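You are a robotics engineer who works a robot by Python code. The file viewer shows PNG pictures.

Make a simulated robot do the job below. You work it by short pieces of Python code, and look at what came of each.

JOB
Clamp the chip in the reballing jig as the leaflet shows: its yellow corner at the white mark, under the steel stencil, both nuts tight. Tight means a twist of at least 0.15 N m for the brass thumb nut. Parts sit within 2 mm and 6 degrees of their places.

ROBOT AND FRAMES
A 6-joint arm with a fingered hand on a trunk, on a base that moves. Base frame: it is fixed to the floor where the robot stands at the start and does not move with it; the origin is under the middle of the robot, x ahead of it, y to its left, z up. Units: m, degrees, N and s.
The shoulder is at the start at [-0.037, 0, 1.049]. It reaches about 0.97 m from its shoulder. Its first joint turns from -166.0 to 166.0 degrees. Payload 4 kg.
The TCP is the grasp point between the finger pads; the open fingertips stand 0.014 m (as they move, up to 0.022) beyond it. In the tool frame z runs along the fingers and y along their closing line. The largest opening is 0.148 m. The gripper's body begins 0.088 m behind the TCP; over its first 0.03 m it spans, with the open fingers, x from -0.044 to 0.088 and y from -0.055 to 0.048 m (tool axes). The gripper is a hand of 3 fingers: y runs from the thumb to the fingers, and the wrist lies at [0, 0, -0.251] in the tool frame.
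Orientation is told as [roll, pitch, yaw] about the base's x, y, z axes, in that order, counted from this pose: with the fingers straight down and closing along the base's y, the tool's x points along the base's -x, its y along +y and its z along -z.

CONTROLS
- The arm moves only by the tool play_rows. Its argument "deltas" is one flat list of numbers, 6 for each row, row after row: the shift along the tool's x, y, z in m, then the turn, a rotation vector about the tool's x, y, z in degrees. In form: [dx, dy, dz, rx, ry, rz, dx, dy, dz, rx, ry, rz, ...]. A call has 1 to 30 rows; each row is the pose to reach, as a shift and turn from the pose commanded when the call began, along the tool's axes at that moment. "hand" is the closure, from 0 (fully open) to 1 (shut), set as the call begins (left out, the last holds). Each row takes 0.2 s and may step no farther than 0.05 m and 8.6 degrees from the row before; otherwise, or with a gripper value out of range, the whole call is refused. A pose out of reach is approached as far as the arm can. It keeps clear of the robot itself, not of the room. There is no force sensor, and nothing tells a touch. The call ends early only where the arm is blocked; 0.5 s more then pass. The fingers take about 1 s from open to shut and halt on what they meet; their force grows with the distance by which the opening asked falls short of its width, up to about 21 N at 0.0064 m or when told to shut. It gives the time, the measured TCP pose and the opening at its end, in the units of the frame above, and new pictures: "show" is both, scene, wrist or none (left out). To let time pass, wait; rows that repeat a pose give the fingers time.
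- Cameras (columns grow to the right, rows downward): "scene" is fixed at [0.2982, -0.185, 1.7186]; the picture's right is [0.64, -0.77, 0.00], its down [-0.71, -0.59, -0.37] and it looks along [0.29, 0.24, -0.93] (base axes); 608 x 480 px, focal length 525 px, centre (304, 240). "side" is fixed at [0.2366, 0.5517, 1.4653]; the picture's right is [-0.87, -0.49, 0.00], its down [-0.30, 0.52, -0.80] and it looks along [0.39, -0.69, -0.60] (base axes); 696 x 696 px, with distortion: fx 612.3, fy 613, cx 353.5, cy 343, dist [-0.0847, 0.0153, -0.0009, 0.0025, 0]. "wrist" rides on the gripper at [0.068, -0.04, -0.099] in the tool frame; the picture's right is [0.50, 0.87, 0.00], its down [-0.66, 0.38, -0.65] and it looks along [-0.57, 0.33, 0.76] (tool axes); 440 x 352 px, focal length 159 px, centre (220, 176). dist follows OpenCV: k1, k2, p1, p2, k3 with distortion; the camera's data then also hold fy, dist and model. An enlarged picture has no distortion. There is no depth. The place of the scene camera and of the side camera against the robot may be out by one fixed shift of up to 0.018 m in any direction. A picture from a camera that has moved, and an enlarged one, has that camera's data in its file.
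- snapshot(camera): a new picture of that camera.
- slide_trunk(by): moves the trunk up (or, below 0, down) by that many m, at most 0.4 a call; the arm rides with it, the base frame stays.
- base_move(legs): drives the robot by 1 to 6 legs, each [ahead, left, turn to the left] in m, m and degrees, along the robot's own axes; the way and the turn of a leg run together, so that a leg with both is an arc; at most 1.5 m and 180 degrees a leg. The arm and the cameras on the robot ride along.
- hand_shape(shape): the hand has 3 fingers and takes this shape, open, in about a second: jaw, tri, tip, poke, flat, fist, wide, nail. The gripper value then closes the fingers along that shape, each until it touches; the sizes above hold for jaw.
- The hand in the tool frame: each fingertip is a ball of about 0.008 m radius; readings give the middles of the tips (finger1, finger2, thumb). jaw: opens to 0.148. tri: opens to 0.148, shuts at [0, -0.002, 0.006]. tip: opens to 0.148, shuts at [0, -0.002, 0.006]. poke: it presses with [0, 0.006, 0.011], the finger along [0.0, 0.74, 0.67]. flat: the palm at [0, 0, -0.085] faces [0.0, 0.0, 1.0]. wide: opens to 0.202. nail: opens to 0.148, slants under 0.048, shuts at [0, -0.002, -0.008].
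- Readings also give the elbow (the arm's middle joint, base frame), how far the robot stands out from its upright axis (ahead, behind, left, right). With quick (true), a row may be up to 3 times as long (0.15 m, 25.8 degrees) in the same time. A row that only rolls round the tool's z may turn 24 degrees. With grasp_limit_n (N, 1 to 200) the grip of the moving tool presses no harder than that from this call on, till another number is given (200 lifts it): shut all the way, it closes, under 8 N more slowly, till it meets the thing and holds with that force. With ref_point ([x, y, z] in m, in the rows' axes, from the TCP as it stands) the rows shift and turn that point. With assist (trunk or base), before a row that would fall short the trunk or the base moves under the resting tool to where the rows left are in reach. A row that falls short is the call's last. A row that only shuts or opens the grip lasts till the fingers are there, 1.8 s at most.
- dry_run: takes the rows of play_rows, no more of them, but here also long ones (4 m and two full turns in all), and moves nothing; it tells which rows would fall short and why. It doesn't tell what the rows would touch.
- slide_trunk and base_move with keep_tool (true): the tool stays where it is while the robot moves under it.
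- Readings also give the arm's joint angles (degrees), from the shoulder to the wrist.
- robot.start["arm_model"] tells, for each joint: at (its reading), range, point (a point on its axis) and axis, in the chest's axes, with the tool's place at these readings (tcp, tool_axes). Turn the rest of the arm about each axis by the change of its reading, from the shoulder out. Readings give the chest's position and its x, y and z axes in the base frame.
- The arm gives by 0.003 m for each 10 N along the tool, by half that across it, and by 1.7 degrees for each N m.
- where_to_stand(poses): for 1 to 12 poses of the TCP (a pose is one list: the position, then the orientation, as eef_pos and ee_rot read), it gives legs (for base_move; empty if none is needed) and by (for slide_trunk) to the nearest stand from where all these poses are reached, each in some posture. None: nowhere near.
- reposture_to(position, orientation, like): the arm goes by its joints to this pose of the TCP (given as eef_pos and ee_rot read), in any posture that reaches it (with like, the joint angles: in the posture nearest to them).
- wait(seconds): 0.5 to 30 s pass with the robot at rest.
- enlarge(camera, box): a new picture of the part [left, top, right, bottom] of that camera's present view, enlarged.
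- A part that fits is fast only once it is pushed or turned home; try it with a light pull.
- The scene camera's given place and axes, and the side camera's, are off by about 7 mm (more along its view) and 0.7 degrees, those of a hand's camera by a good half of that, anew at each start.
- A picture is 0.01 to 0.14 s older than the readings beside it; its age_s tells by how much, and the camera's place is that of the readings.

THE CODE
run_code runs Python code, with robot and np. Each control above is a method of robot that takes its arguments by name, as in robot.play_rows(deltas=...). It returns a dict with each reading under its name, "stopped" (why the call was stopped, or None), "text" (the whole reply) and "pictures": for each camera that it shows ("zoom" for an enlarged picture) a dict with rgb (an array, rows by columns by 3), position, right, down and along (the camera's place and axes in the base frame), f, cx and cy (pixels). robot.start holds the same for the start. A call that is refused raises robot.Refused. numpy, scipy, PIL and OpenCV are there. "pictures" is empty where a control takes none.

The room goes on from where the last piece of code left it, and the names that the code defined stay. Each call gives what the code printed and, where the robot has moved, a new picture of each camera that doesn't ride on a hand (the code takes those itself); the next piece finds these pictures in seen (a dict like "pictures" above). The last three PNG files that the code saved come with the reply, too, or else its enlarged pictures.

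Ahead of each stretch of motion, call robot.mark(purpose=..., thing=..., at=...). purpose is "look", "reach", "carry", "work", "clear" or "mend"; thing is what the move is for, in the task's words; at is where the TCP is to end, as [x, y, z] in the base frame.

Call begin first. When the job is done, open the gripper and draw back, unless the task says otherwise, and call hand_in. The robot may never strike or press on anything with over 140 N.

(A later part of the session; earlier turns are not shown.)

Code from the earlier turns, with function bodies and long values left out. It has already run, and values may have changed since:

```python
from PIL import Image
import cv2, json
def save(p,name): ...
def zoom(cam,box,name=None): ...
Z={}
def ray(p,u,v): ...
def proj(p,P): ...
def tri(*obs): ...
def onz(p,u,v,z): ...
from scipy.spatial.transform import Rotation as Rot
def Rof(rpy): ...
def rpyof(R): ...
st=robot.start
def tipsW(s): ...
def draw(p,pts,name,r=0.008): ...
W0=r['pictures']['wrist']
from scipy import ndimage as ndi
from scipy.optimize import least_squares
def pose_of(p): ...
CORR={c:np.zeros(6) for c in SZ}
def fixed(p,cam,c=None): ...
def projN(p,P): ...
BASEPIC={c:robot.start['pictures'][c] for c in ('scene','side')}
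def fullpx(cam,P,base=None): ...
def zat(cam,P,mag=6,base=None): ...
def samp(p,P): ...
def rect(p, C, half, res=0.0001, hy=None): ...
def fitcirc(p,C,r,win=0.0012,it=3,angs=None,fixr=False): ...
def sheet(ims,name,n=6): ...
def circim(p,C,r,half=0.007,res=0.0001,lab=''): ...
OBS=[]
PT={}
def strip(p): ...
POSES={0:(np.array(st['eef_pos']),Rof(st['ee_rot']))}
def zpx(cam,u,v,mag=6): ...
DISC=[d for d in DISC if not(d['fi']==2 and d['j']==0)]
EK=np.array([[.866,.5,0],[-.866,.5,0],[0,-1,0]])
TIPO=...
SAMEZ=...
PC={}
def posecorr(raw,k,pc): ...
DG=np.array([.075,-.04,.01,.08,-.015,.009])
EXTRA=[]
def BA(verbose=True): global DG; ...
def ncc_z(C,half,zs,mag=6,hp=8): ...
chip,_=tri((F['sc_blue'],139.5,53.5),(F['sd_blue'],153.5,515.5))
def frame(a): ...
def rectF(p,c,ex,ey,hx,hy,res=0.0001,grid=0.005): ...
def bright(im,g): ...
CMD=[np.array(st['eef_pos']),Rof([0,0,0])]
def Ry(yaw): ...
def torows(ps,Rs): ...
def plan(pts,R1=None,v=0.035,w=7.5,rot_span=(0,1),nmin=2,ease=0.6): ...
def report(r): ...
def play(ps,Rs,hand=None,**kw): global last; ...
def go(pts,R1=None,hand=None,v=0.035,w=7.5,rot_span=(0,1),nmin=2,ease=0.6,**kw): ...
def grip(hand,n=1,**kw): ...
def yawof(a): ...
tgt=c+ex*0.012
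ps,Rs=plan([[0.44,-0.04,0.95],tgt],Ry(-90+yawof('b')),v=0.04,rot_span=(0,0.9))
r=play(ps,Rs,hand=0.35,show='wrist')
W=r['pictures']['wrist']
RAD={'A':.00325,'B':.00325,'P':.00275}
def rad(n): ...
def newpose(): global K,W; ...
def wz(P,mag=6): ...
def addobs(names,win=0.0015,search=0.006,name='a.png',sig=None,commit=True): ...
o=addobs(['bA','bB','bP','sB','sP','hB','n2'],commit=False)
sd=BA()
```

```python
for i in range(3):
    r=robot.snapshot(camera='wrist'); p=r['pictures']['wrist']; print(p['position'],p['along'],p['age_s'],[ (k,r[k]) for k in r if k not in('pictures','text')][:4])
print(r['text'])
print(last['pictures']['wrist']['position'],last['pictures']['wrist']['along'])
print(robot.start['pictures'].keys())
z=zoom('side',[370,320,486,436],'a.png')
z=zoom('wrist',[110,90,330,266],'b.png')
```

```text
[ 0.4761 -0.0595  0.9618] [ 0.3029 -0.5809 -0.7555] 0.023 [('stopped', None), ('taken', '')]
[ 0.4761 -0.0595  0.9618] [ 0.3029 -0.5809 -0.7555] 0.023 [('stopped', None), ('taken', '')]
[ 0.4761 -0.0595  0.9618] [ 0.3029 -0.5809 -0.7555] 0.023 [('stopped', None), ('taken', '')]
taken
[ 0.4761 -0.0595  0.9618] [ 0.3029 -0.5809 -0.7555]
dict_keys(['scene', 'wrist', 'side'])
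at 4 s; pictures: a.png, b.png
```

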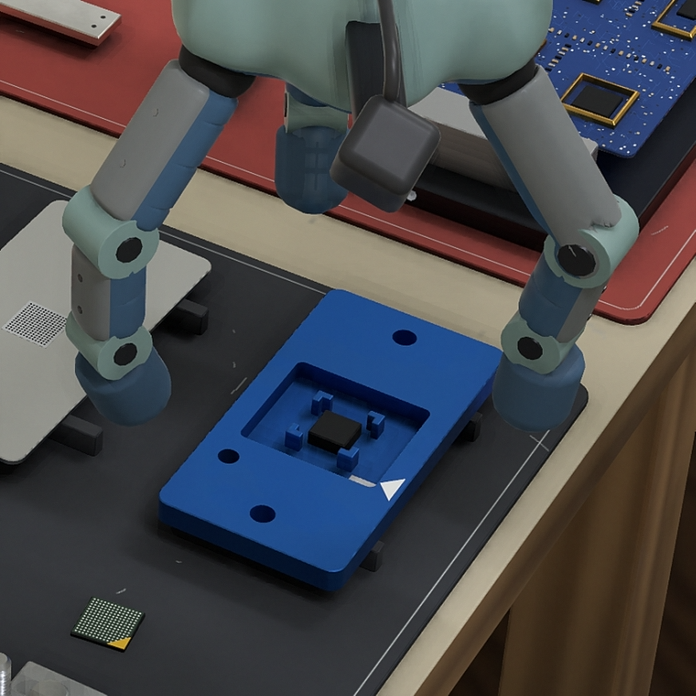

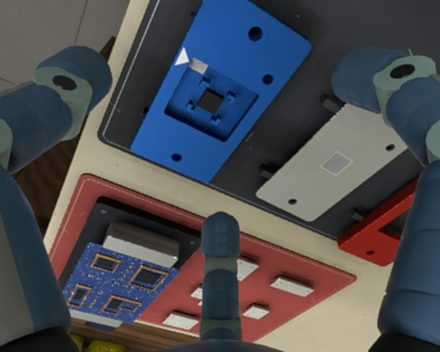

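```python
MT=np.array([.068,-.0395,-.099])
MR=Rot.from_matrix([POSES[k][1].T@pose_of(Wk)[0] for k,Wk in((0,W0),(1,W))]).mean().as_matrix()
RAWP={}
def setpose(k,cmd,eef,Wk):
    Rc,tc=pose_of(Wk); Rt=Rc@MR.T; tt=tc-Rt@MT
    RAWP[k]=[(cmd[0].copy(),cmd[1].copy()),eef,(tt,Rt)]
    POSES[k]=((cmd[0]+eef[0]+tt)/3,Rot.from_matrix([cmd[1],eef[1],Rt]).mean().as_matrix())
setpose(0,(np.array(st['eef_pos']),Rof([0,0,0])),POSES[0],W0); setpose(1,CMD,POSES[1],W)
def toolpose(k,pc=None):
    pc=PC[k] if pc is None else pc
    return POSES[k][0]+pc[3:],Rot.from_rotvec(pc[:3]).as_matrix()@POSES[k][1]
def posecorr(raw,k,pc):
    t,R=toolpose(k,pc); Rc=R@MR; q=dict(raw); q.update(position=t+R@MT,right=Rc[:,0],down=Rc[:,1],along=Rc[:,2]); return q
def newpose():
    global W,K
    r=robot.snapshot(camera='wrist'); W=r['pictures']['wrist']; K=max(POSES)+1
    setpose(K,CMD,(np.array(last['eef_pos']),Rof(last['ee_rot'])),W); PC[K]=np.zeros(6); return K
SIGP=(np.radians(0.1),0.0004)
def discfit(p,u):
    im=p['rgb'].astype(int); m=((im[...,1]-im[...,0])<9)&(im[...,2]-im[...,0]<12)&(im.sum(2)<200)
    lab,_=ndi.label(ndi.binary_opening(m,iterations=1)); k=lab[int(u[1]),int(u[0])]; mm=ndi.binary_fill_holes(lab==k)
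    cs,_=cv2.findContours(mm.astype(np.uint8),cv2.RETR_EXTERNAL,cv2.CHAIN_APPROX_NONE); e=cv2.fitEllipse(cv2.convexHull(max(cs,key=len)))
    v=np.ascontiguousarray(p['rgb'].copy()); cv2.ellipse(v,e,(255,0,255),1)
    x,y=int(u[0]),int(u[1]); return np.array(e[0])+.5,np.pad(v,((110,110),(110,110),(0,0)))[y:y+220,x:x+220]
zs=zoom('side',[370,320,486,436]); ims=[]; D1=[]
for cam,src,uv,fi,j in [('side',zs,(129,250),0,0),('side',zs,(126,354),0,2),('side',zs,(530,348),2,3),('wrist',W,(311.5,125),0,2),('wrist',W,(141.5,131),2,3)]:
    if cam=='wrist': p=zpx('wrist',*uv); o_,d_=ray(src,uv[0]+.5,uv[1]+.5); u=proj(p,o_+d_)
    else: p=src;u=uv
    c_,v=discfit(p,u); ims.append(v); D1.append(dict(cam=cam,raw=strip(p),uv=c_,fi=fi,j=j,pose=1))
sheet(ims,'a.png',5)
DISC+=D1; DG=np.r_[DG[:6],.056,-.012,.0085,.056,-.012,.0085]
def BA(verbose=True):
    global DG
    names=sorted({o['n'] for o in OBS}); pk_=sorted({o['pose'] for o in OBS+DISC}); nd=len(DG)
    x0=np.concatenate([CORR['scene'],CORR['side'],CORR['wrist'],np.zeros(3),DG]+[PC.get(k,np.zeros(6)) for k in pk_]+[PT[n] for n in names])
    def un(x):
        c={'scene':x[:6],'side':x[6:12],'wrist':x[12:18]}; i=21+nd
        pc={k:x[i+6*j:i+6*j+6] for j,k in enumerate(pk_)}; i+=6*len(pk_)
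        return c,x[18:21],x[21:21+nd],pc,{n:x[i+3*j:i+3*j+3] for j,n in enumerate(names)}
    def f(x,parts=False):
        c,sh,dg,pc,P=un(x); cache={}
        def cam(o):
            k=o.get('pose',0); key=(o['cam'],k if o['cam']=='wrist' else 0)
            if key not in cache: cache[key]=fixed(posecorr(o['raw'],k,pc[k]) if o['cam']=='wrist' else o['raw'],o['cam'],c[o['cam']])
            q=dict(cache[key]); q.update(f=o['raw']['f'],cx=o['raw']['cx'],cy=o['raw']['cy']); return q
        ro=[(projN(cam(o),P[o['n']])-o['uv'])/o['sig'] for o in OBS]
        TP={k:toolpose(k,pc[k]) for k in {d['pose'] for d in DISC}}; rd=[]
        for d in DISC:
            t,R=TP[d['pose']]
            q=cam(d); e=EK[d['fi']]; l=np.array([-e[1],e[0],0]); g=dg[3*d['j']:3*d['j']+3]
            s=np.sign((R@l)@(q['position']-t-R@e*.06)); X=t+R@(e*g[0]+[0,0,g[1]]+s*l*g[2])
            dist=(X-q['position'])@q['along']
            rd.append((projN(q,X)-d['uv'])/(q['f']/dist*(0.0002 if d['fi']<2 else 0.0004)))
        t,R=TP[0]
        rt=[(projN(cam(d),t+R@(EK[d['fi']]*.0821+[0,0,.006]))-d['uv'])/d['sig'] for d in TIPO]
        pr=[]
        for k in('scene','side'):
            Rk,_=pose_of(BASEPIC[k]); pr+=[c[k][:3]/np.radians(.45),(c[k][3:]-Rk.T@sh)/np.array([.004,.004,.006])]
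        pr+=[sh/.01,c['wrist'][:3]/np.radians(.3),c['wrist'][3:]/.0025]
        for k in pk_: pr+=[pc[k][:3]/SIGP[0],pc[k][3:]/SIGP[1]]
        pz=[np.array([(P[a][2]-P[b][2])/.0001]) for a,b in SAMEZ if a in P and b in P]
        ex=[np.atleast_1d(e(c,pc,P,dg)) for e in EXTRA]
        if parts: return ro,rd,rt,pr,pz,ex
        return np.concatenate(ro+rd+rt+pr+pz+ex)
    s=least_squares(f,x0,x_scale=1e-3,loss='soft_l1',f_scale=2,max_nfev=30)
    c,sh,dg,pc,P=un(s.x); CORR.update(c); PC.update(pc); PT.update(P); DG=dg
    cov=np.linalg.inv(s.jac.T@s.jac); sd=un(np.sqrt(np.diag(cov)))
    if verbose:
        ro,rd,rt,pr,pz,ex=f(s.x,True)
        print('cost',s.cost,'rms obs',np.sqrt(np.mean(np.square(ro))),'disc',np.round(np.ravel(rd),1),'tips',np.round(np.ravel(rt),1),'ex',[np.round(e,1) for e in ex])
        print('bad',[(o['n'],o['cam'],o['pose'],np.round(r,1)) for o,r in zip(OBS,ro) if np.abs(r).max()>2.5])
        for k in c: print(k,np.degrees(c[k][:3]),c[k][3:]*1e3,'sd',np.degrees(sd[0][k][:3]),sd[0][k][3:]*1e3)
        print('dg',dg)
        for k in pk_[-4:]:
            t,R=toolpose(k); print('pose',k,'fit-cmd/eef/cam mm',*[np.round((t-a[0])*1e3,1) for a in RAWP[k]],'deg',*[np.round(np.degrees(Rot.from_matrix(R@a[1].T).as_rotvec()),2) for a in RAWP[k]])
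    return sd[4]
sd=BA()
for n in PT: print(n,PT[n],sd[n]*1e3)
print([np.linalg.norm(PT[a+'A']-PT[a+'B']) for a in 'bsrgt'])
```

```text
cost 10.411214322257893 rms obs 0.21033964197618596 disc [-0.  -0.1 -0.1 -0.1 -0.2 -0.1  0.1  0.1  0.2  0.1 -0.   0.   0.5  0.4 -0.1 -0.1  0.3 -0.2  0.4 -0.1 -0.  -0.  -0.   0.  -0.  -0.  -0.   0. ] tips [-0.2  0.2 -0.6  1.  -1.  -1.1  0.7 -0.2 -0.2  0.4] ex []
bad []
scene [ 0.1483  0.8027 -0.066 ] [  1.5868 -11.3788   3.1893] sd [0.0972 0.1862 0.0739] [2.8153 1.5107 1.8257]
side [ 0.1313 -0.158  -0.1697] [-10.6426   4.5415   1.0089] sd [0.066  0.0644 0.0897] [0.9285 1.4979 1.7802]
wrist [-0.3317  0.0635 -0.4675] [-0.5149  1.3224 -1.9712] sd [0.0864 0.0809 0.085 ] [0.267  0.9343 1.1124]
dg [ 0.0667 -0.0452  0.009   0.0782 -0.0133  0.0083  0.0659 -0.0111  0.0081  0.0589 -0.0132  0.0083]
pose 0 fit-cmd/eef/cam mm [ 0.1  0.1 -0. ] [ 0.1  0.1 -0. ] [ 0.1 -0.6  0.5] deg [-0.02 -0.1  -0.02] [ 0.08  0.   -0.12] [-0.02 -0.   -0.09]
pose 1 fit-cmd/eef/cam mm [-0.2  0.5  0.1] [-0.3  0.9  0.2] [ 0.1 -1.1 -0.8] deg [-0.14  0.06  0.2 ] [0.06 0.05 0.02] [ 0.06 -0.05 -0.01]
bA [ 0.5118 -0.0961  0.8123] [0.4977 0.4611 1.5216]
bB [ 0.5084 -0.1801  0.8123] [0.5217 0.576  1.5226]
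bP [ 0.5292 -0.1119  0.8123] [0.5259 0.4909 1.5234]
sA [ 0.6052 -0.0987  0.8069] [0.6662 0.5506 1.5664]
sB [ 0.5981 -0.1825  0.8069] [0.662  0.6579 1.5674]
sP [ 0.6218 -0.1152  0.8069] [0.6985 0.5756 1.5676]
rA [ 0.6872 -0.1116  0.8135] [0.843  0.6465 1.6079]
rB [ 0.6837 -0.1956  0.8135] [0.8424 0.7638 1.6092]
rP [ 0.7046 -0.1274  0.8135] [0.8832 0.6846 1.6099]
gA [0.6978 0.0946 0.8071] [0.9525 0.5441 1.6363]
gB [0.6945 0.0106 0.8071] [0.9018 0.5592 1.6336]
gP [0.7152 0.0789 0.8071] [0.9895 0.5644 1.6386]
n1 [0.6035 0.0856 0.8134] [0.7153 0.4577 1.5837]
n2 [ 0.7002 -0.0337  0.8135] [0.8799 0.5711 1.5844]
tA [0.5373 0.0911 0.8382] [0.5623 0.4134 1.5177]
tB [0.5339 0.0072 0.8382] [0.5312 0.4429 1.5175]
hA [0.5385 0.1172 0.804 ] [0.6548 0.4864 1.5862]
hB [ 0.5331 -0.0188  0.804 ] [0.5861 0.5006 1.585 ]
[np.float64(0.08405452444131403), np.float64(0.08406761904284206), np.float64(0.08405945957340964), np.float64(0.08404783491518242), np.float64(0.08395456275022226)]
at 4 s; pictures: a.png
```

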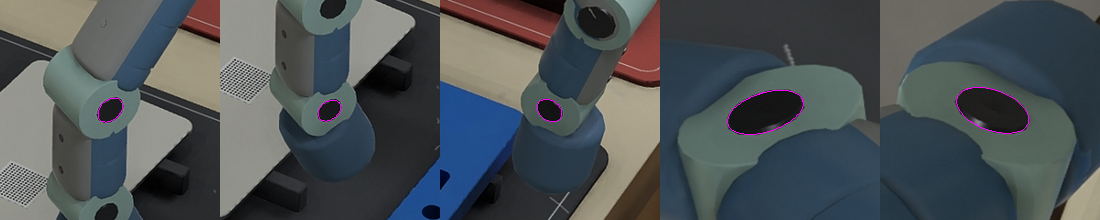

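```python
def tipsNow(): t,R=toolpose(K); return t+np.array(last['fingertips'])@R.T
def ov(p,pts,r=0.008,scale=1,g=1.4,extra=[]):
    im=np.ascontiguousarray(cv2.resize(bright(p['rgb'],g),None,fx=scale,fy=scale,interpolation=cv2.INTER_CUBIC))
    u=np.random.RandomState(0).randn(3000,3); u/=np.linalg.norm(u,axis=1)[:,None]
    for P in pts:
        uv=projN(p,P+u*r)*scale-.5; h=cv2.convexHull((uv*16).astype(np.int32)); cv2.polylines(im,[h],True,(255,0,255),1,cv2.LINE_AA,4)
    for L in extra:
        uv=projN(p,np.array(L))*scale-.5; cv2.polylines(im,[(uv*16).astype(np.int32)],True,(0,255,0),1,cv2.LINE_AA,4)
    return im
T=tipsNow()
Image.fromarray(ov(fixed(zs,'side'),T)).save('a.png')
sheet([ov(wz(P,4),T,g=2) for P in T]+[ov(zat('scene',T[2]),T,g=2)[60:412,84:524]],'b.png',2)
ZM=np.mean([ncc_z(onz(fixed(Z['sc_base'],'scene'),*uv,.799),.005,np.arange(.795,.803,.0001))[0] for uv in[(538,198),(504,60)]]); print('mat',ZM,PT['bA'][2]-ZM)
```

```text
mat 0.79845 0.01382176160497528
at 4 s; pictures: a.png, b.png
```

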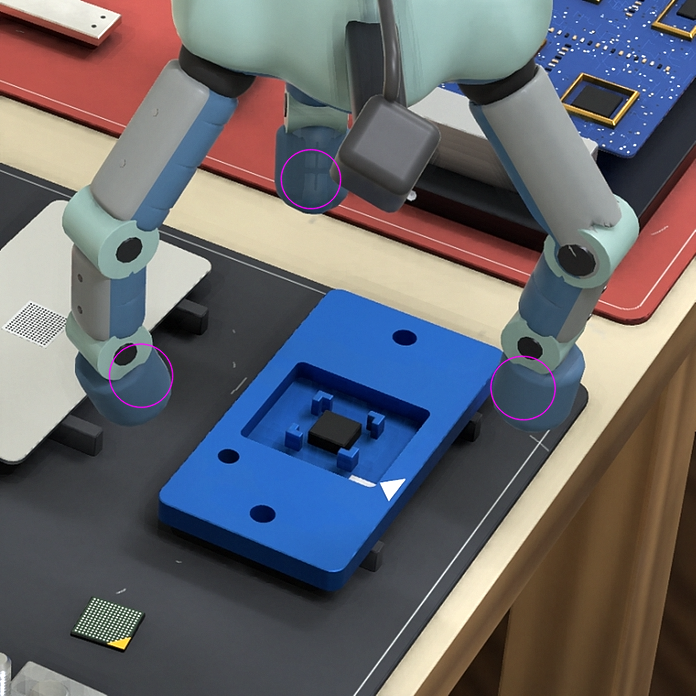

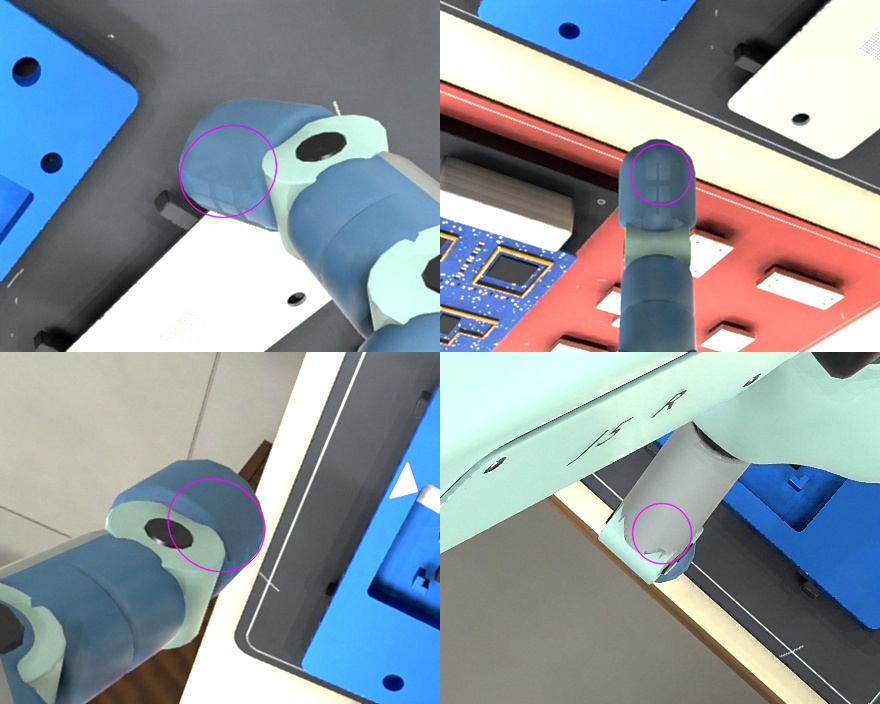

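```python
c,ex,ey=frame('b'); tgt=c+ex*0.0123; tgt[2]=ZM+0.0188
print(tgt,yawof('b'))
robot.mark(purpose='reach',thing='blue nest plate',at=[float(x) for x in tgt])
mid=tgt.copy(); mid[2]+=0.018
r=go([mid,tgt],Ry(-90+yawof('b')),v=0.014)
newpose(); o=addobs(['bA','bB','bP'],search=0.003,commit=False)
T=tipsNow()
Image.fromarray(ov(zat('side',c+[0,0,.015],5),T)).save('b.png')
Image.fromarray(ov(wz(c,2),T,scale=2)).save('c.png')
```

```text
[ 0.5224 -0.1386  0.8173] -2.33412980866277
t 5.4 pos [0.5223, -0.14, 0.8167] rot [0.1, -0.3, -92.3] w 0.0957 stopped None | meas-cmd mm [-0.0944 -1.3834 -0.55  ] deg [-0.3  -0.09  0.03]
   tips [[0.048, 0.0281, 0.0064], [-0.0474, 0.0286, 0.0061], [0.0008, -0.0559, 0.0066]] j [14.3, 36.8, 0.0, 86.5, 3.2, 46.7, -14.0]
bA [0.8262 1.0516 0.    ] 3.36 0.013
bB [0.8034 0.6319 0.    ] 3.33 0.015
bP [0.904  0.9857 0.    ] 2.85 0.002
at 5 s; pictures: scene, side, a.png, b.png, c.png
```

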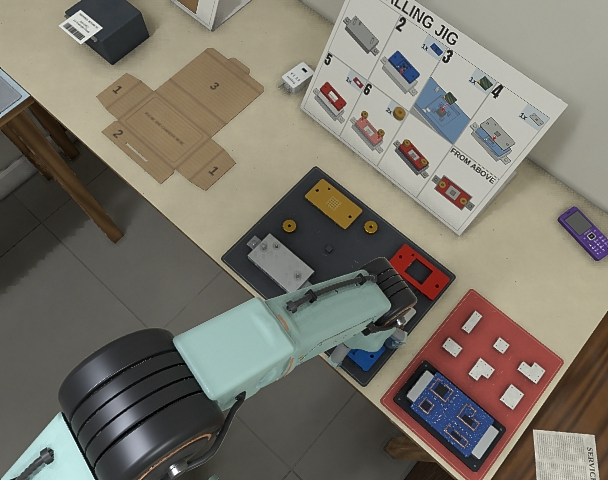

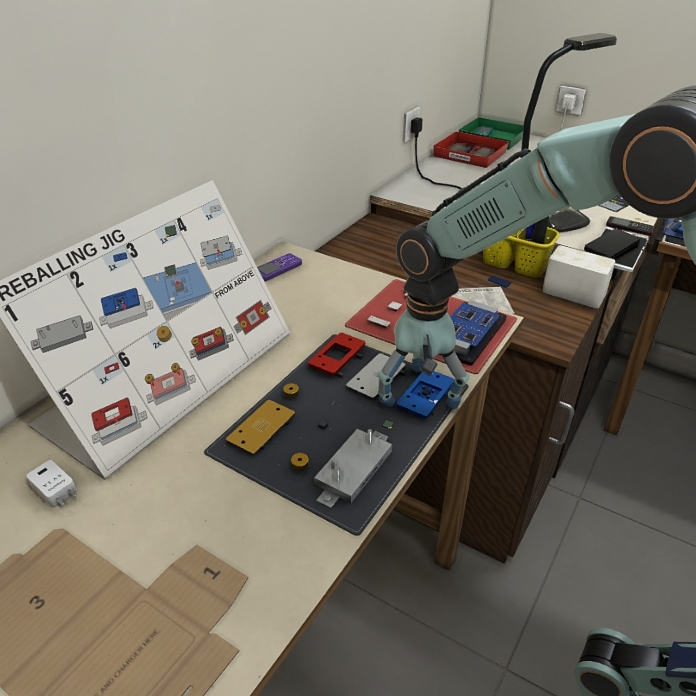

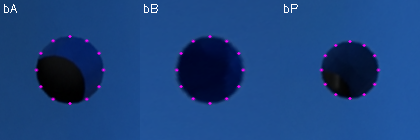

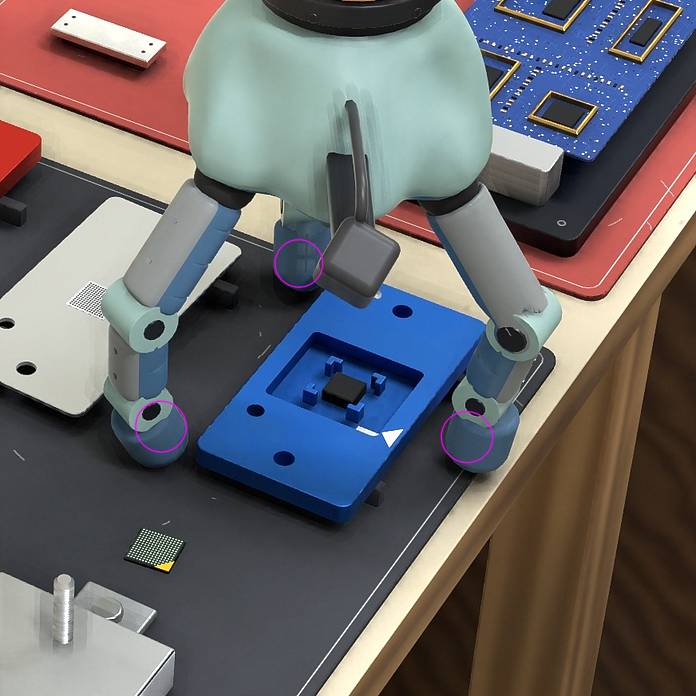

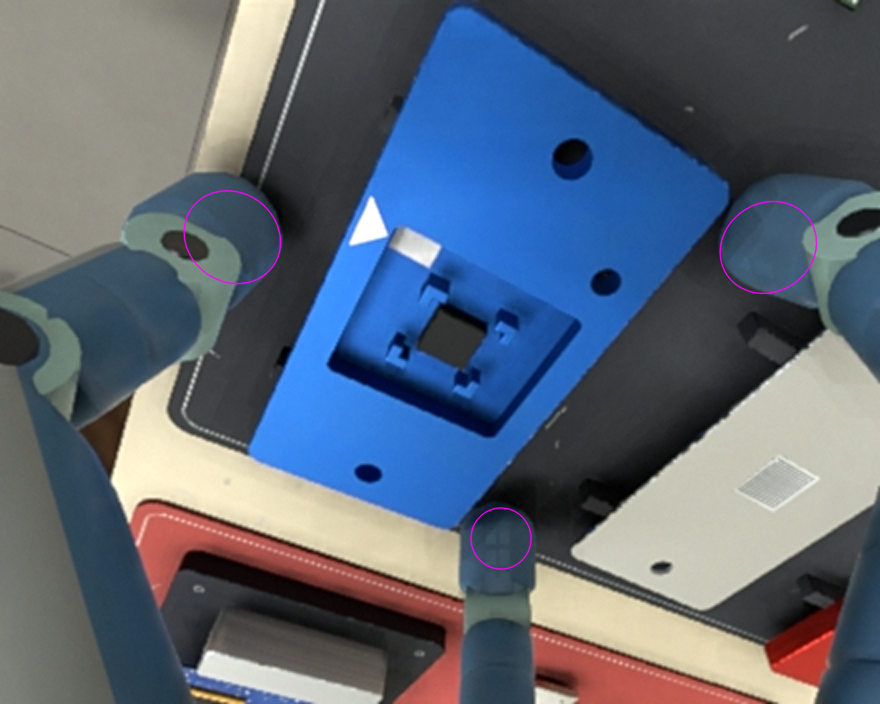

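```python
OBS.extend(o)
o=addobs(['sB'],search=0.003)
def adddisc(lst,cam='side'):
    t,R=toolpose(K); ims=[]
    for fi,j in lst:
        e=EK[fi]; l=np.array([-e[1],e[0],0]); g=DG[3*j:3*j+3]; q=fixed(BASEPIC[cam],cam)
        s=np.sign((R@l)@(q['position']-t-R@e*.06)); X=t+R@(e*g[0]+[0,0,g[1]]+s*l*g[2])
        p=zat(cam,X); c_,v=discfit(p,projN(p,X)); ims.append(v); print('disc',fi,j,c_-projN(p,X))
        DISC.append(dict(cam=cam,raw=strip(p),uv=c_,fi=fi,j=j,pose=K))
    return ims
adddisc([(0,0),(0,2),(2,3)])
sd=BA(); print(PT['bA'],sd['bA'],np.linalg.norm(PT['bA']-PT['bB']))
r=grip(1-0.072/0.148)
newpose(); T=tipsNow(); c,ex,ey=frame('b')
o=addobs(['bA','bB','bP'],search=0.004,commit=False)
Image.fromarray(ov(zat('side',c+[0,0,.015],6),T)).save('b.png')
Image.fromarray(ov(wz(c,2),T,scale=2)).save('c.png')
```

```text
sB [1.1416 0.7419 0.    ] 3.28 0.031
disc 0 0 [3.9195 0.2795]
disc 0 2 [ 3.8499 -0.0864]
disc 2 3 [4.2266 0.3889]
cost 13.542359376742132 rms obs 0.20427950156046207 disc [-0.1 -0.1 -0.  -0.1 -0.2 -0.1  0.1 -0.1  0.1  0.2 -0.   0.1  0.7  0.3 -0.2 -0.2  0.3 -0.1  0.2  0.  -0.2  0.1  0.1  0.2  0.   0.   0.  -0.   0.2
 -0.2  0.2 -0.  -0.1 -0.2] tips [-0.3  0.2 -0.6  1.  -1.  -1.   0.7 -0.2 -0.2  0.4] ex []
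bad []
scene [ 0.1838  0.7848 -0.1192] [  1.5349 -11.244    4.0145] sd [0.0922 0.1844 0.0695] [2.7819 1.4523 1.7767]
side [ 0.139  -0.2162 -0.1804] [-10.1014   4.7328   1.4115] sd [0.061  0.0596 0.0865] [0.908  1.4767 1.7201]
wrist [-0.3551  0.1087 -0.4851] [-0.6473  1.3193 -1.874 ] sd [0.082  0.0761 0.0822] [0.2503 0.9289 1.1063]
dg [ 0.0666 -0.0451  0.0089  0.0781 -0.0132  0.0083  0.0659 -0.0111  0.0081  0.0589 -0.0131  0.0082]
pose 0 fit-cmd/eef/cam mm [ 0.2  0.2 -0. ] [ 0.2  0.2 -0. ] [ 0.2 -0.6  0.6] deg [-0.04 -0.11 -0.01] [ 0.06 -0.01 -0.11] [-0.04 -0.02 -0.07]
pose 1 fit-cmd/eef/cam mm [0.1 1.1 0.3] [-0.   1.5  0.4] [ 0.4 -0.5 -0.7] deg [-0.1   0.05  0.22] [0.1  0.04 0.04] [ 0.1  -0.06  0.01]
pose 2 fit-cmd/eef/cam mm [-0.1 -0.8 -0.6] [ 0.   0.6 -0.1] [-1.1 -1.3  0.1] deg [-0.18 -0.03  0.07] [0.13 0.05 0.03] [-0.   -0.03 -0.09]
[ 0.5121 -0.0955  0.8126] [0.0004 0.0004 0.0015] 0.08395776232522788
t 6.5 pos [0.5218, -0.14, 0.8169] rot [0.1, -0.3, -92.4] w 0.0745 stopped None | meas-cmd mm [-0.5944 -1.3834 -0.35  ] deg [-0.3  -0.09 -0.07]
   tips [[0.0392, 0.0246, 0.0055], [-0.0403, 0.0239, 0.0065], [-0.0009, -0.0442, 0.0065]] j [14.3, 36.7, 0.0, 86.6, 3.2, 46.7, -14.0]
bA [1.5941 0.566  0.    ] 3.34 0.014
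bB [1.4556 0.5271 0.    ] 3.3 0.014
bP [1.5726 0.5372 0.    ] 2.83 0.014
at 7 s; pictures: scene, side, a.png, b.png, c.png
```

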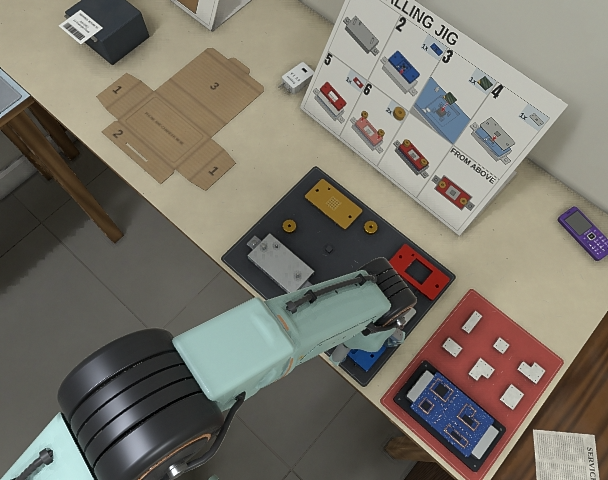

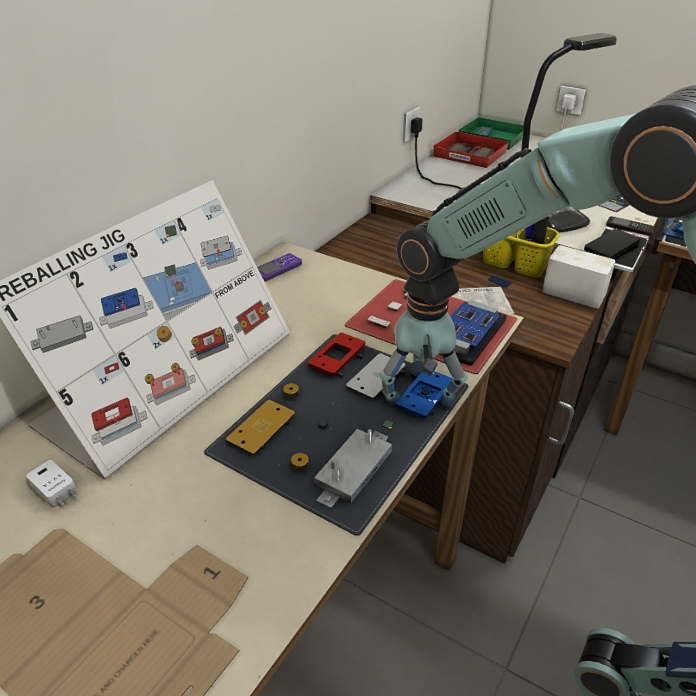

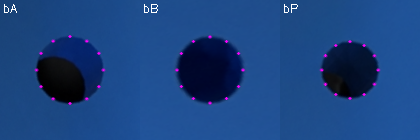

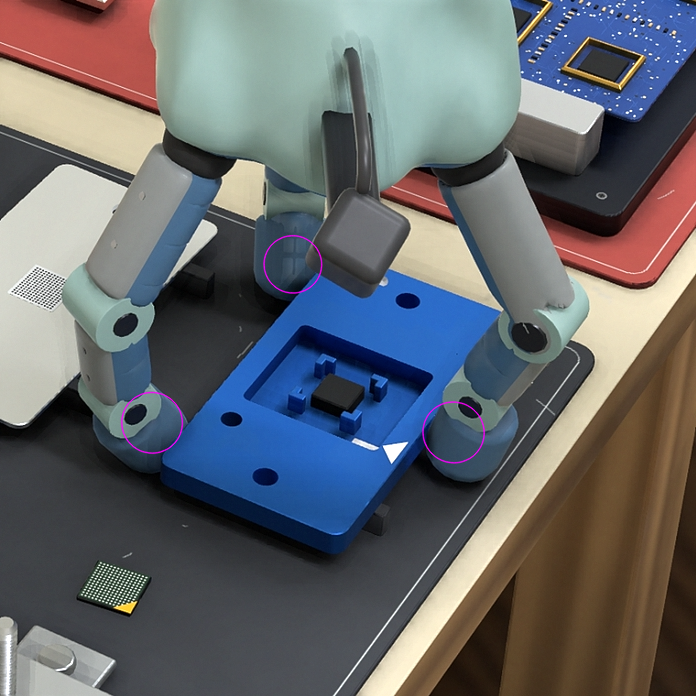

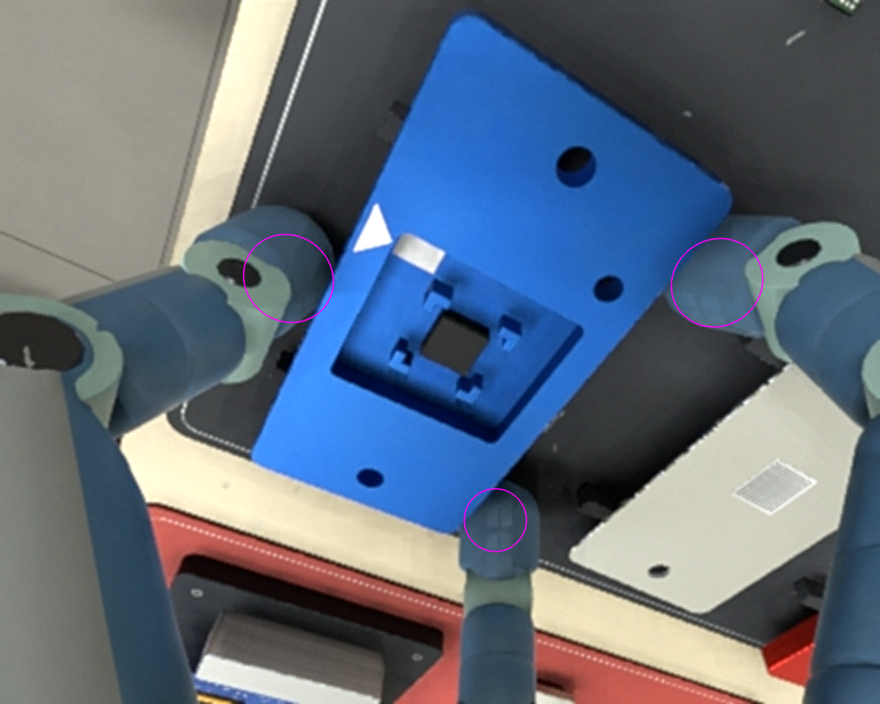

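```python
r=grip(1-0.064/0.148)
newpose(); T=tipsNow(); c,ex,ey=frame('b')
o=addobs(['bA','bB','bP'],search=0.005,commit=False)
Image.fromarray(ov(zat('side',c+[0,0,.015],6),T)).save('b.png')
Image.fromarray(ov(wz(c,2),T,scale=2)).save('c.png')
```

```text
t 7.2 pos [0.522, -0.1396, 0.8171] rot [0.1, -0.3, -92.3] w 0.0743 stopped None | meas-cmd mm [-0.3944 -0.9834 -0.15  ] deg [-0.3  -0.09  0.03]
   tips [[0.038, 0.0231, 0.0063], [-0.0405, 0.0244, 0.0062], [-0.0009, -0.0442, 0.0065]] j [14.3, 36.7, 0.0, 86.6, 3.3, 46.8, -14.0]
bA [1.5699 0.5052 0.    ] 3.34 0.014
bB [1.5187 0.3932 0.    ] 3.31 0.015
bP [1.5721 0.4884 0.    ] 2.83 0.012
at 7 s; pictures: scene, side, a.png, b.png, c.png
```

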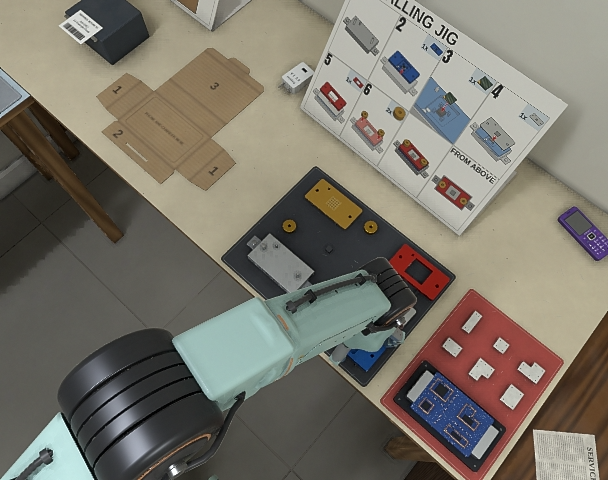

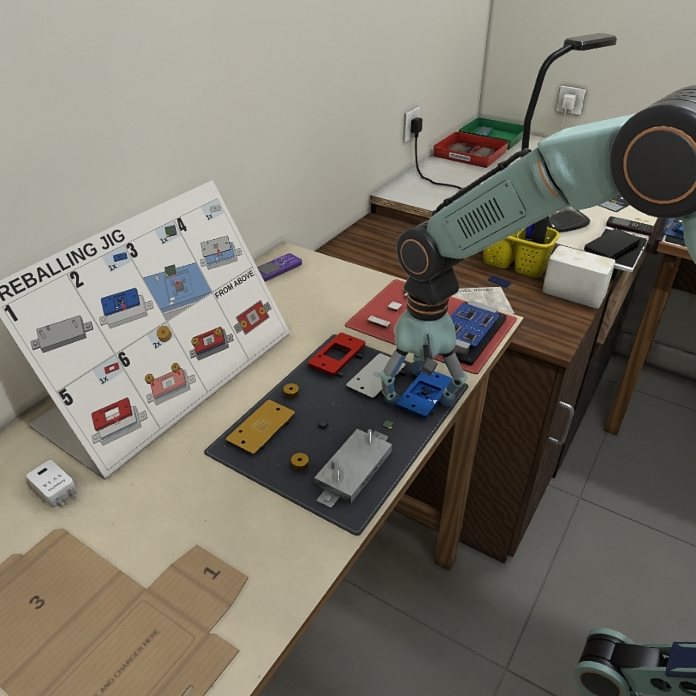

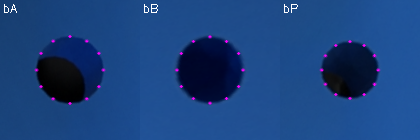

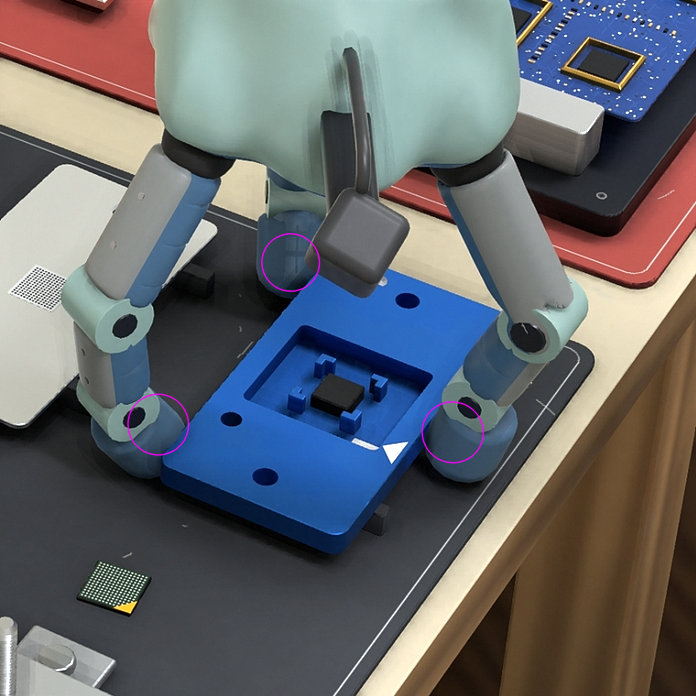

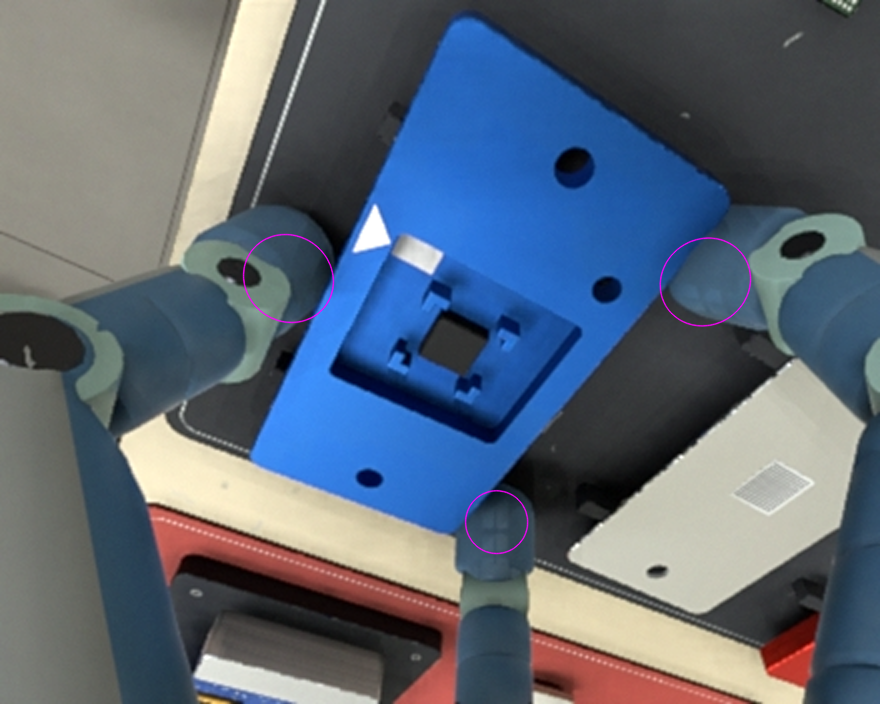

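```python
t,R=toolpose(K); cb,ex,ey=frame('b'); inhand=cb+[0.00155,0.00045,0]-t
for n in('bA','bB','bP'): SAMEZ
ct,ext,eyt=frame('t'); tgt=ct-inhand; tgt[2]=ct[2]+0.005+0.0066-inhand[2]
print(inhand,tgt,yawof('t'),yawof('b'))
robot.mark(purpose='carry',thing='blue nest plate',at=[float(tgt[0]),float(tgt[1]),0.827])
p0=CMD[0].copy()
r=go([p0+[0,0,0.02],p0+[0.004,0.03,0.047],[tgt[0]-.003,tgt[1]-0.03,0.866],tgt],Ry(-90+yawof('t')),v=0.025)
newpose(); T=tipsNow()
Image.fromarray(ov(zat('side',ct+[0,0,.005],6),T)).save('b.png')
Image.fromarray(ov(wz(ct+[0,0,.01],2),T,scale=2)).save('c.png')
```

```text
[-0.0106  0.0016 -0.0045] [0.5462 0.048  0.8547] -2.2939008031853927 -2.284723489319438
t 10.0 pos [0.5475, 0.0482, 0.8565] rot [0.0, 0.2, -92.3] w 0.0655 stopped None | meas-cmd mm [1.2731 0.2465 1.8376] deg [ 0.2  -0.01 -0.01]
   tips [[0.0315, 0.0191, 0.0053], [-0.0324, 0.0203, 0.005], [-0.0007, -0.0433, 0.0065]] j [-4.9, 34.1, 0.0, 83.4, -0.8, 52.1, 7.6]
at 10 s; pictures: scene, side, b.png, c.png
```

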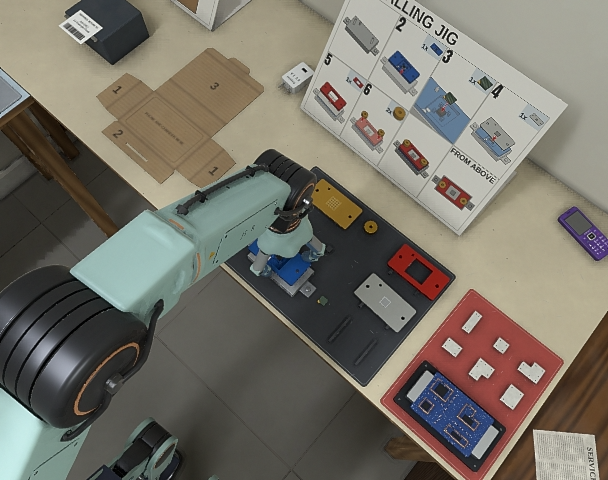

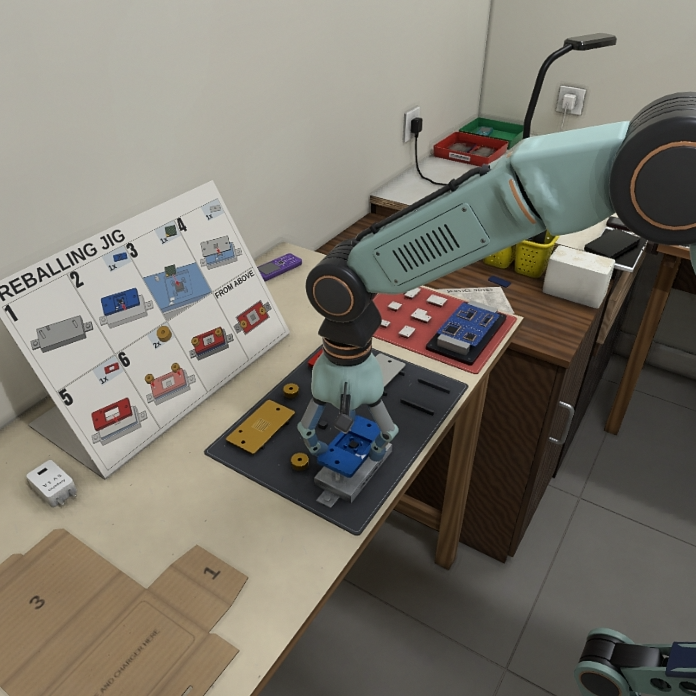

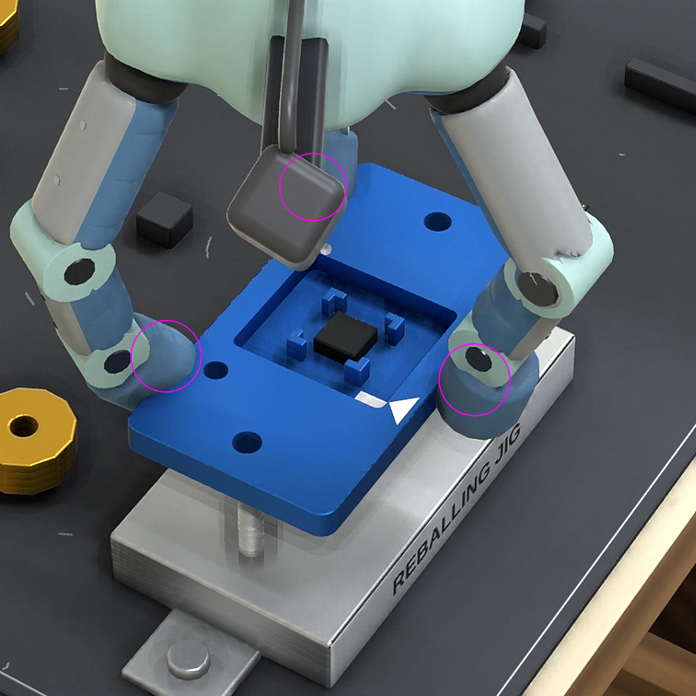

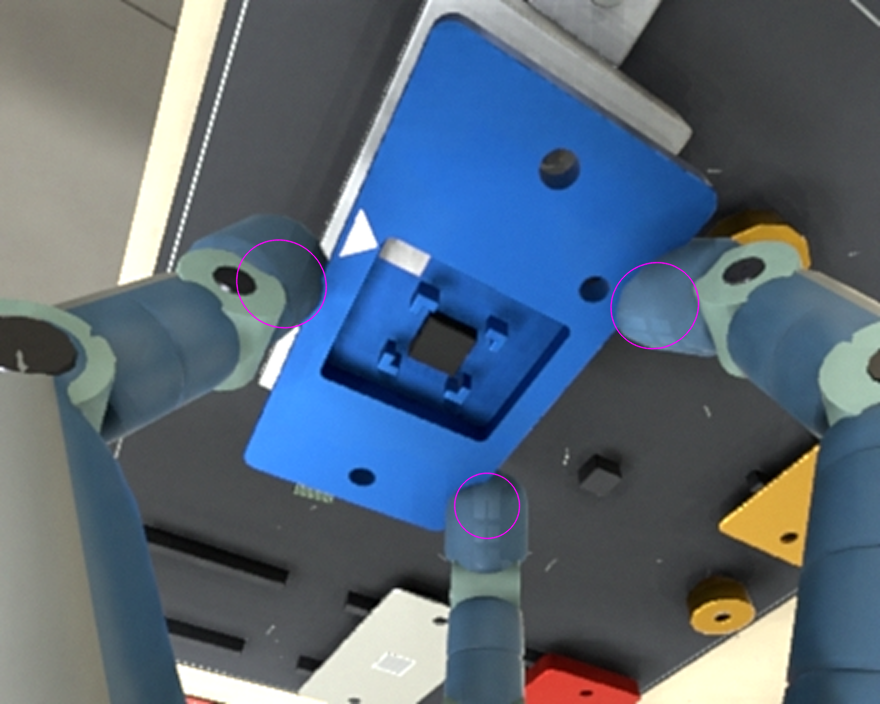

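```python
def m_circle(cx,cy,r,n=48,z=0):
    th=np.linspace(0,2*np.pi,n,endpoint=False); N=np.stack([np.cos(th),np.sin(th),0*th],1); return np.array([cx,cy,z])+r*N,N
def m_rect(hx,hy,cut,step=0.0015,z=0):
    P=[];N=[]
    for s in(-1,1):
        for y in np.linspace(-hy+cut,hy-cut,max(3,int(2*(hy-cut)/step))): P.append([s*hx,y,z]);N.append([s,0,0])
        for x in np.linspace(-hx+cut,hx-cut,max(3,int(2*(hx-cut)/step))): P.append([x,s*hy,z]);N.append([0,s,0])
    return np.array(P),np.array(N,float)
def cat(*ms): return np.vstack([m[0] for m in ms]),np.vstack([m[1] for m in ms])
HOLES=cat(m_circle(0,.042,.00333),m_circle(0,-.042,.00333),m_circle(.018,.027,.00283))
MOD={'b':cat(HOLES,m_rect(.027,.052,.005),m_rect(.02,.018,.002)),'s':cat(HOLES,m_rect(.027,.052,.005)),'r':cat(HOLES,m_rect(.027,.052,.005),m_rect(.018,.02,.002))}
def inpic(p,P,m=3):
    uv=projN(p,P); h,w=p['rgb'].shape[:2]; return (uv[...,0]>m)&(uv[...,0]<w-m)&(uv[...,1]>m)&(uv[...,1]<h-m)
def fitmodel(model,pics,c,R,wins=(0.003,0.002,0.001,0.0006,0.0004),free=(1,1,1,1,1,1),gmin=4,verbose=True):
    P,N=model; c=np.array(c,float); fr=np.array(free,bool)
    for win in wins:
        data=[]
        for p in pics:
            Pw=c+P@R.T; Nw=N@R.T; s=np.linspace(-win,win,int(2*win/0.00004)+1)
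            Q=Pw[:,None]+Nw[:,None]*s[None,:,None]; ok=inpic(p,Q).all(1)
            if not ok.any(): continue
            I=ndi.gaussian_filter1d(samp(p,Q[ok]),3,axis=1,mode='nearest'); g=np.linalg.norm(np.gradient(I,axis=1),axis=2)*5
            j=(g*np.exp(-.5*(s/win)**2)).argmax(1); gm=g[np.arange(len(j)),j]; good=(gm>gmin)&(j>0)&(j<len(s)-1)
            E=Q[ok][np.arange(len(j)),j][good]; D=E-p['position']
            data.append((p['position'],D,P[ok][good],N[ok][good],p.get('wt',1)))
        def un(x):
            y=np.zeros(6); y[fr]=x; return c+y[3:],Rot.from_rotvec(y[:3]).as_matrix()@R
        def f(x,split=False):
            c2,R2=un(x); out=[]
            for o,D,Pm,Nm,wt in data:
                ol=R2.T@(o-c2); Dl=D@R2; X=ol+Dl*((Pm[:,2]-ol[2])/Dl[:,2])[:,None]; out.append(((X-Pm)*Nm).sum(1)*1e3*wt)
            return out if split else np.concatenate(out)
        s_=least_squares(f,np.zeros(fr.sum()),loss='cauchy',f_scale=max(win*1e3/5,0.08),x_scale=1e-3); res=f(s_.x,True); c,R=un(s_.x)
    if verbose: print('fit',c,'rpy',Rot.from_matrix(R).as_euler('xyz',degrees=True).round(2),'med res',[(len(r),round(np.median(np.abs(r)),3)) for r in res if len(r)])
    return c,R
def ovm(p,model,c,R,scale=1,g=1.4):
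    im=np.ascontiguousarray(cv2.resize(bright(p['rgb'],g),None,fx=scale,fy=scale,interpolation=cv2.INTER_CUBIC))
    for uv in projN(p,c+model[0]@R.T)*scale-.5:
        if np.abs(uv).max()<1e4: cv2.circle(im,tuple(int(x) for x in uv*16),12,(255,255,0),-1,cv2.LINE_AA,4)
    return im
def Rz(a): return Rot.from_euler('z',a,degrees=True).as_matrix()
t,R=toolpose(K); c0=t+inhand
wp=[wz(c0,2)]
c1,R1=fitmodel(MOD['b'],wp,c0,Rz(yawof('t')))
wp=[wz(c1+R1@np.array([0,y,0]),4) for y in(.04,0,-.04)]
c1,R1=fitmodel(MOD['b'],wp,c1,R1,wins=(.001,.0006,.0004))
fp=[zat('side',c1),zat('scene',c1)]
c2,R2=fitmodel(MOD['b'],fp,c1,R1,wins=(.002,.001,.0006,.0004))
print('studs',ct,yawof('t'))
Image.fromarray(ovm(wz(c0,2),MOD['b'],c1,R1,2)).save('a.png')
Image.fromarray(ovm(fp[0],MOD['b'],c2,R2)).save('b.png')
Image.fromarray(ovm(fp[1],MOD['b'],c2,R2)).save('c.png')
```

```text
fit [0.5362 0.05   0.8501] rpy [ 1.7   0.64 -1.31] med res [(388, np.float64(0.04))]
fit [0.5362 0.05   0.8501] rpy [ 1.75  0.74 -1.36] med res [(202, np.float64(0.037)), (303, np.float64(0.039)), (196, np.float64(0.04))]
fit [0.5359 0.0512 0.8505] rpy [ 1.83  0.56 -1.38] med res [(349, np.float64(0.039)), (197, np.float64(0.042))]
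studs [0.5357 0.0496 0.8386] -2.2939008031853927
at 10 s; pictures: a.png, b.png, c.png
```

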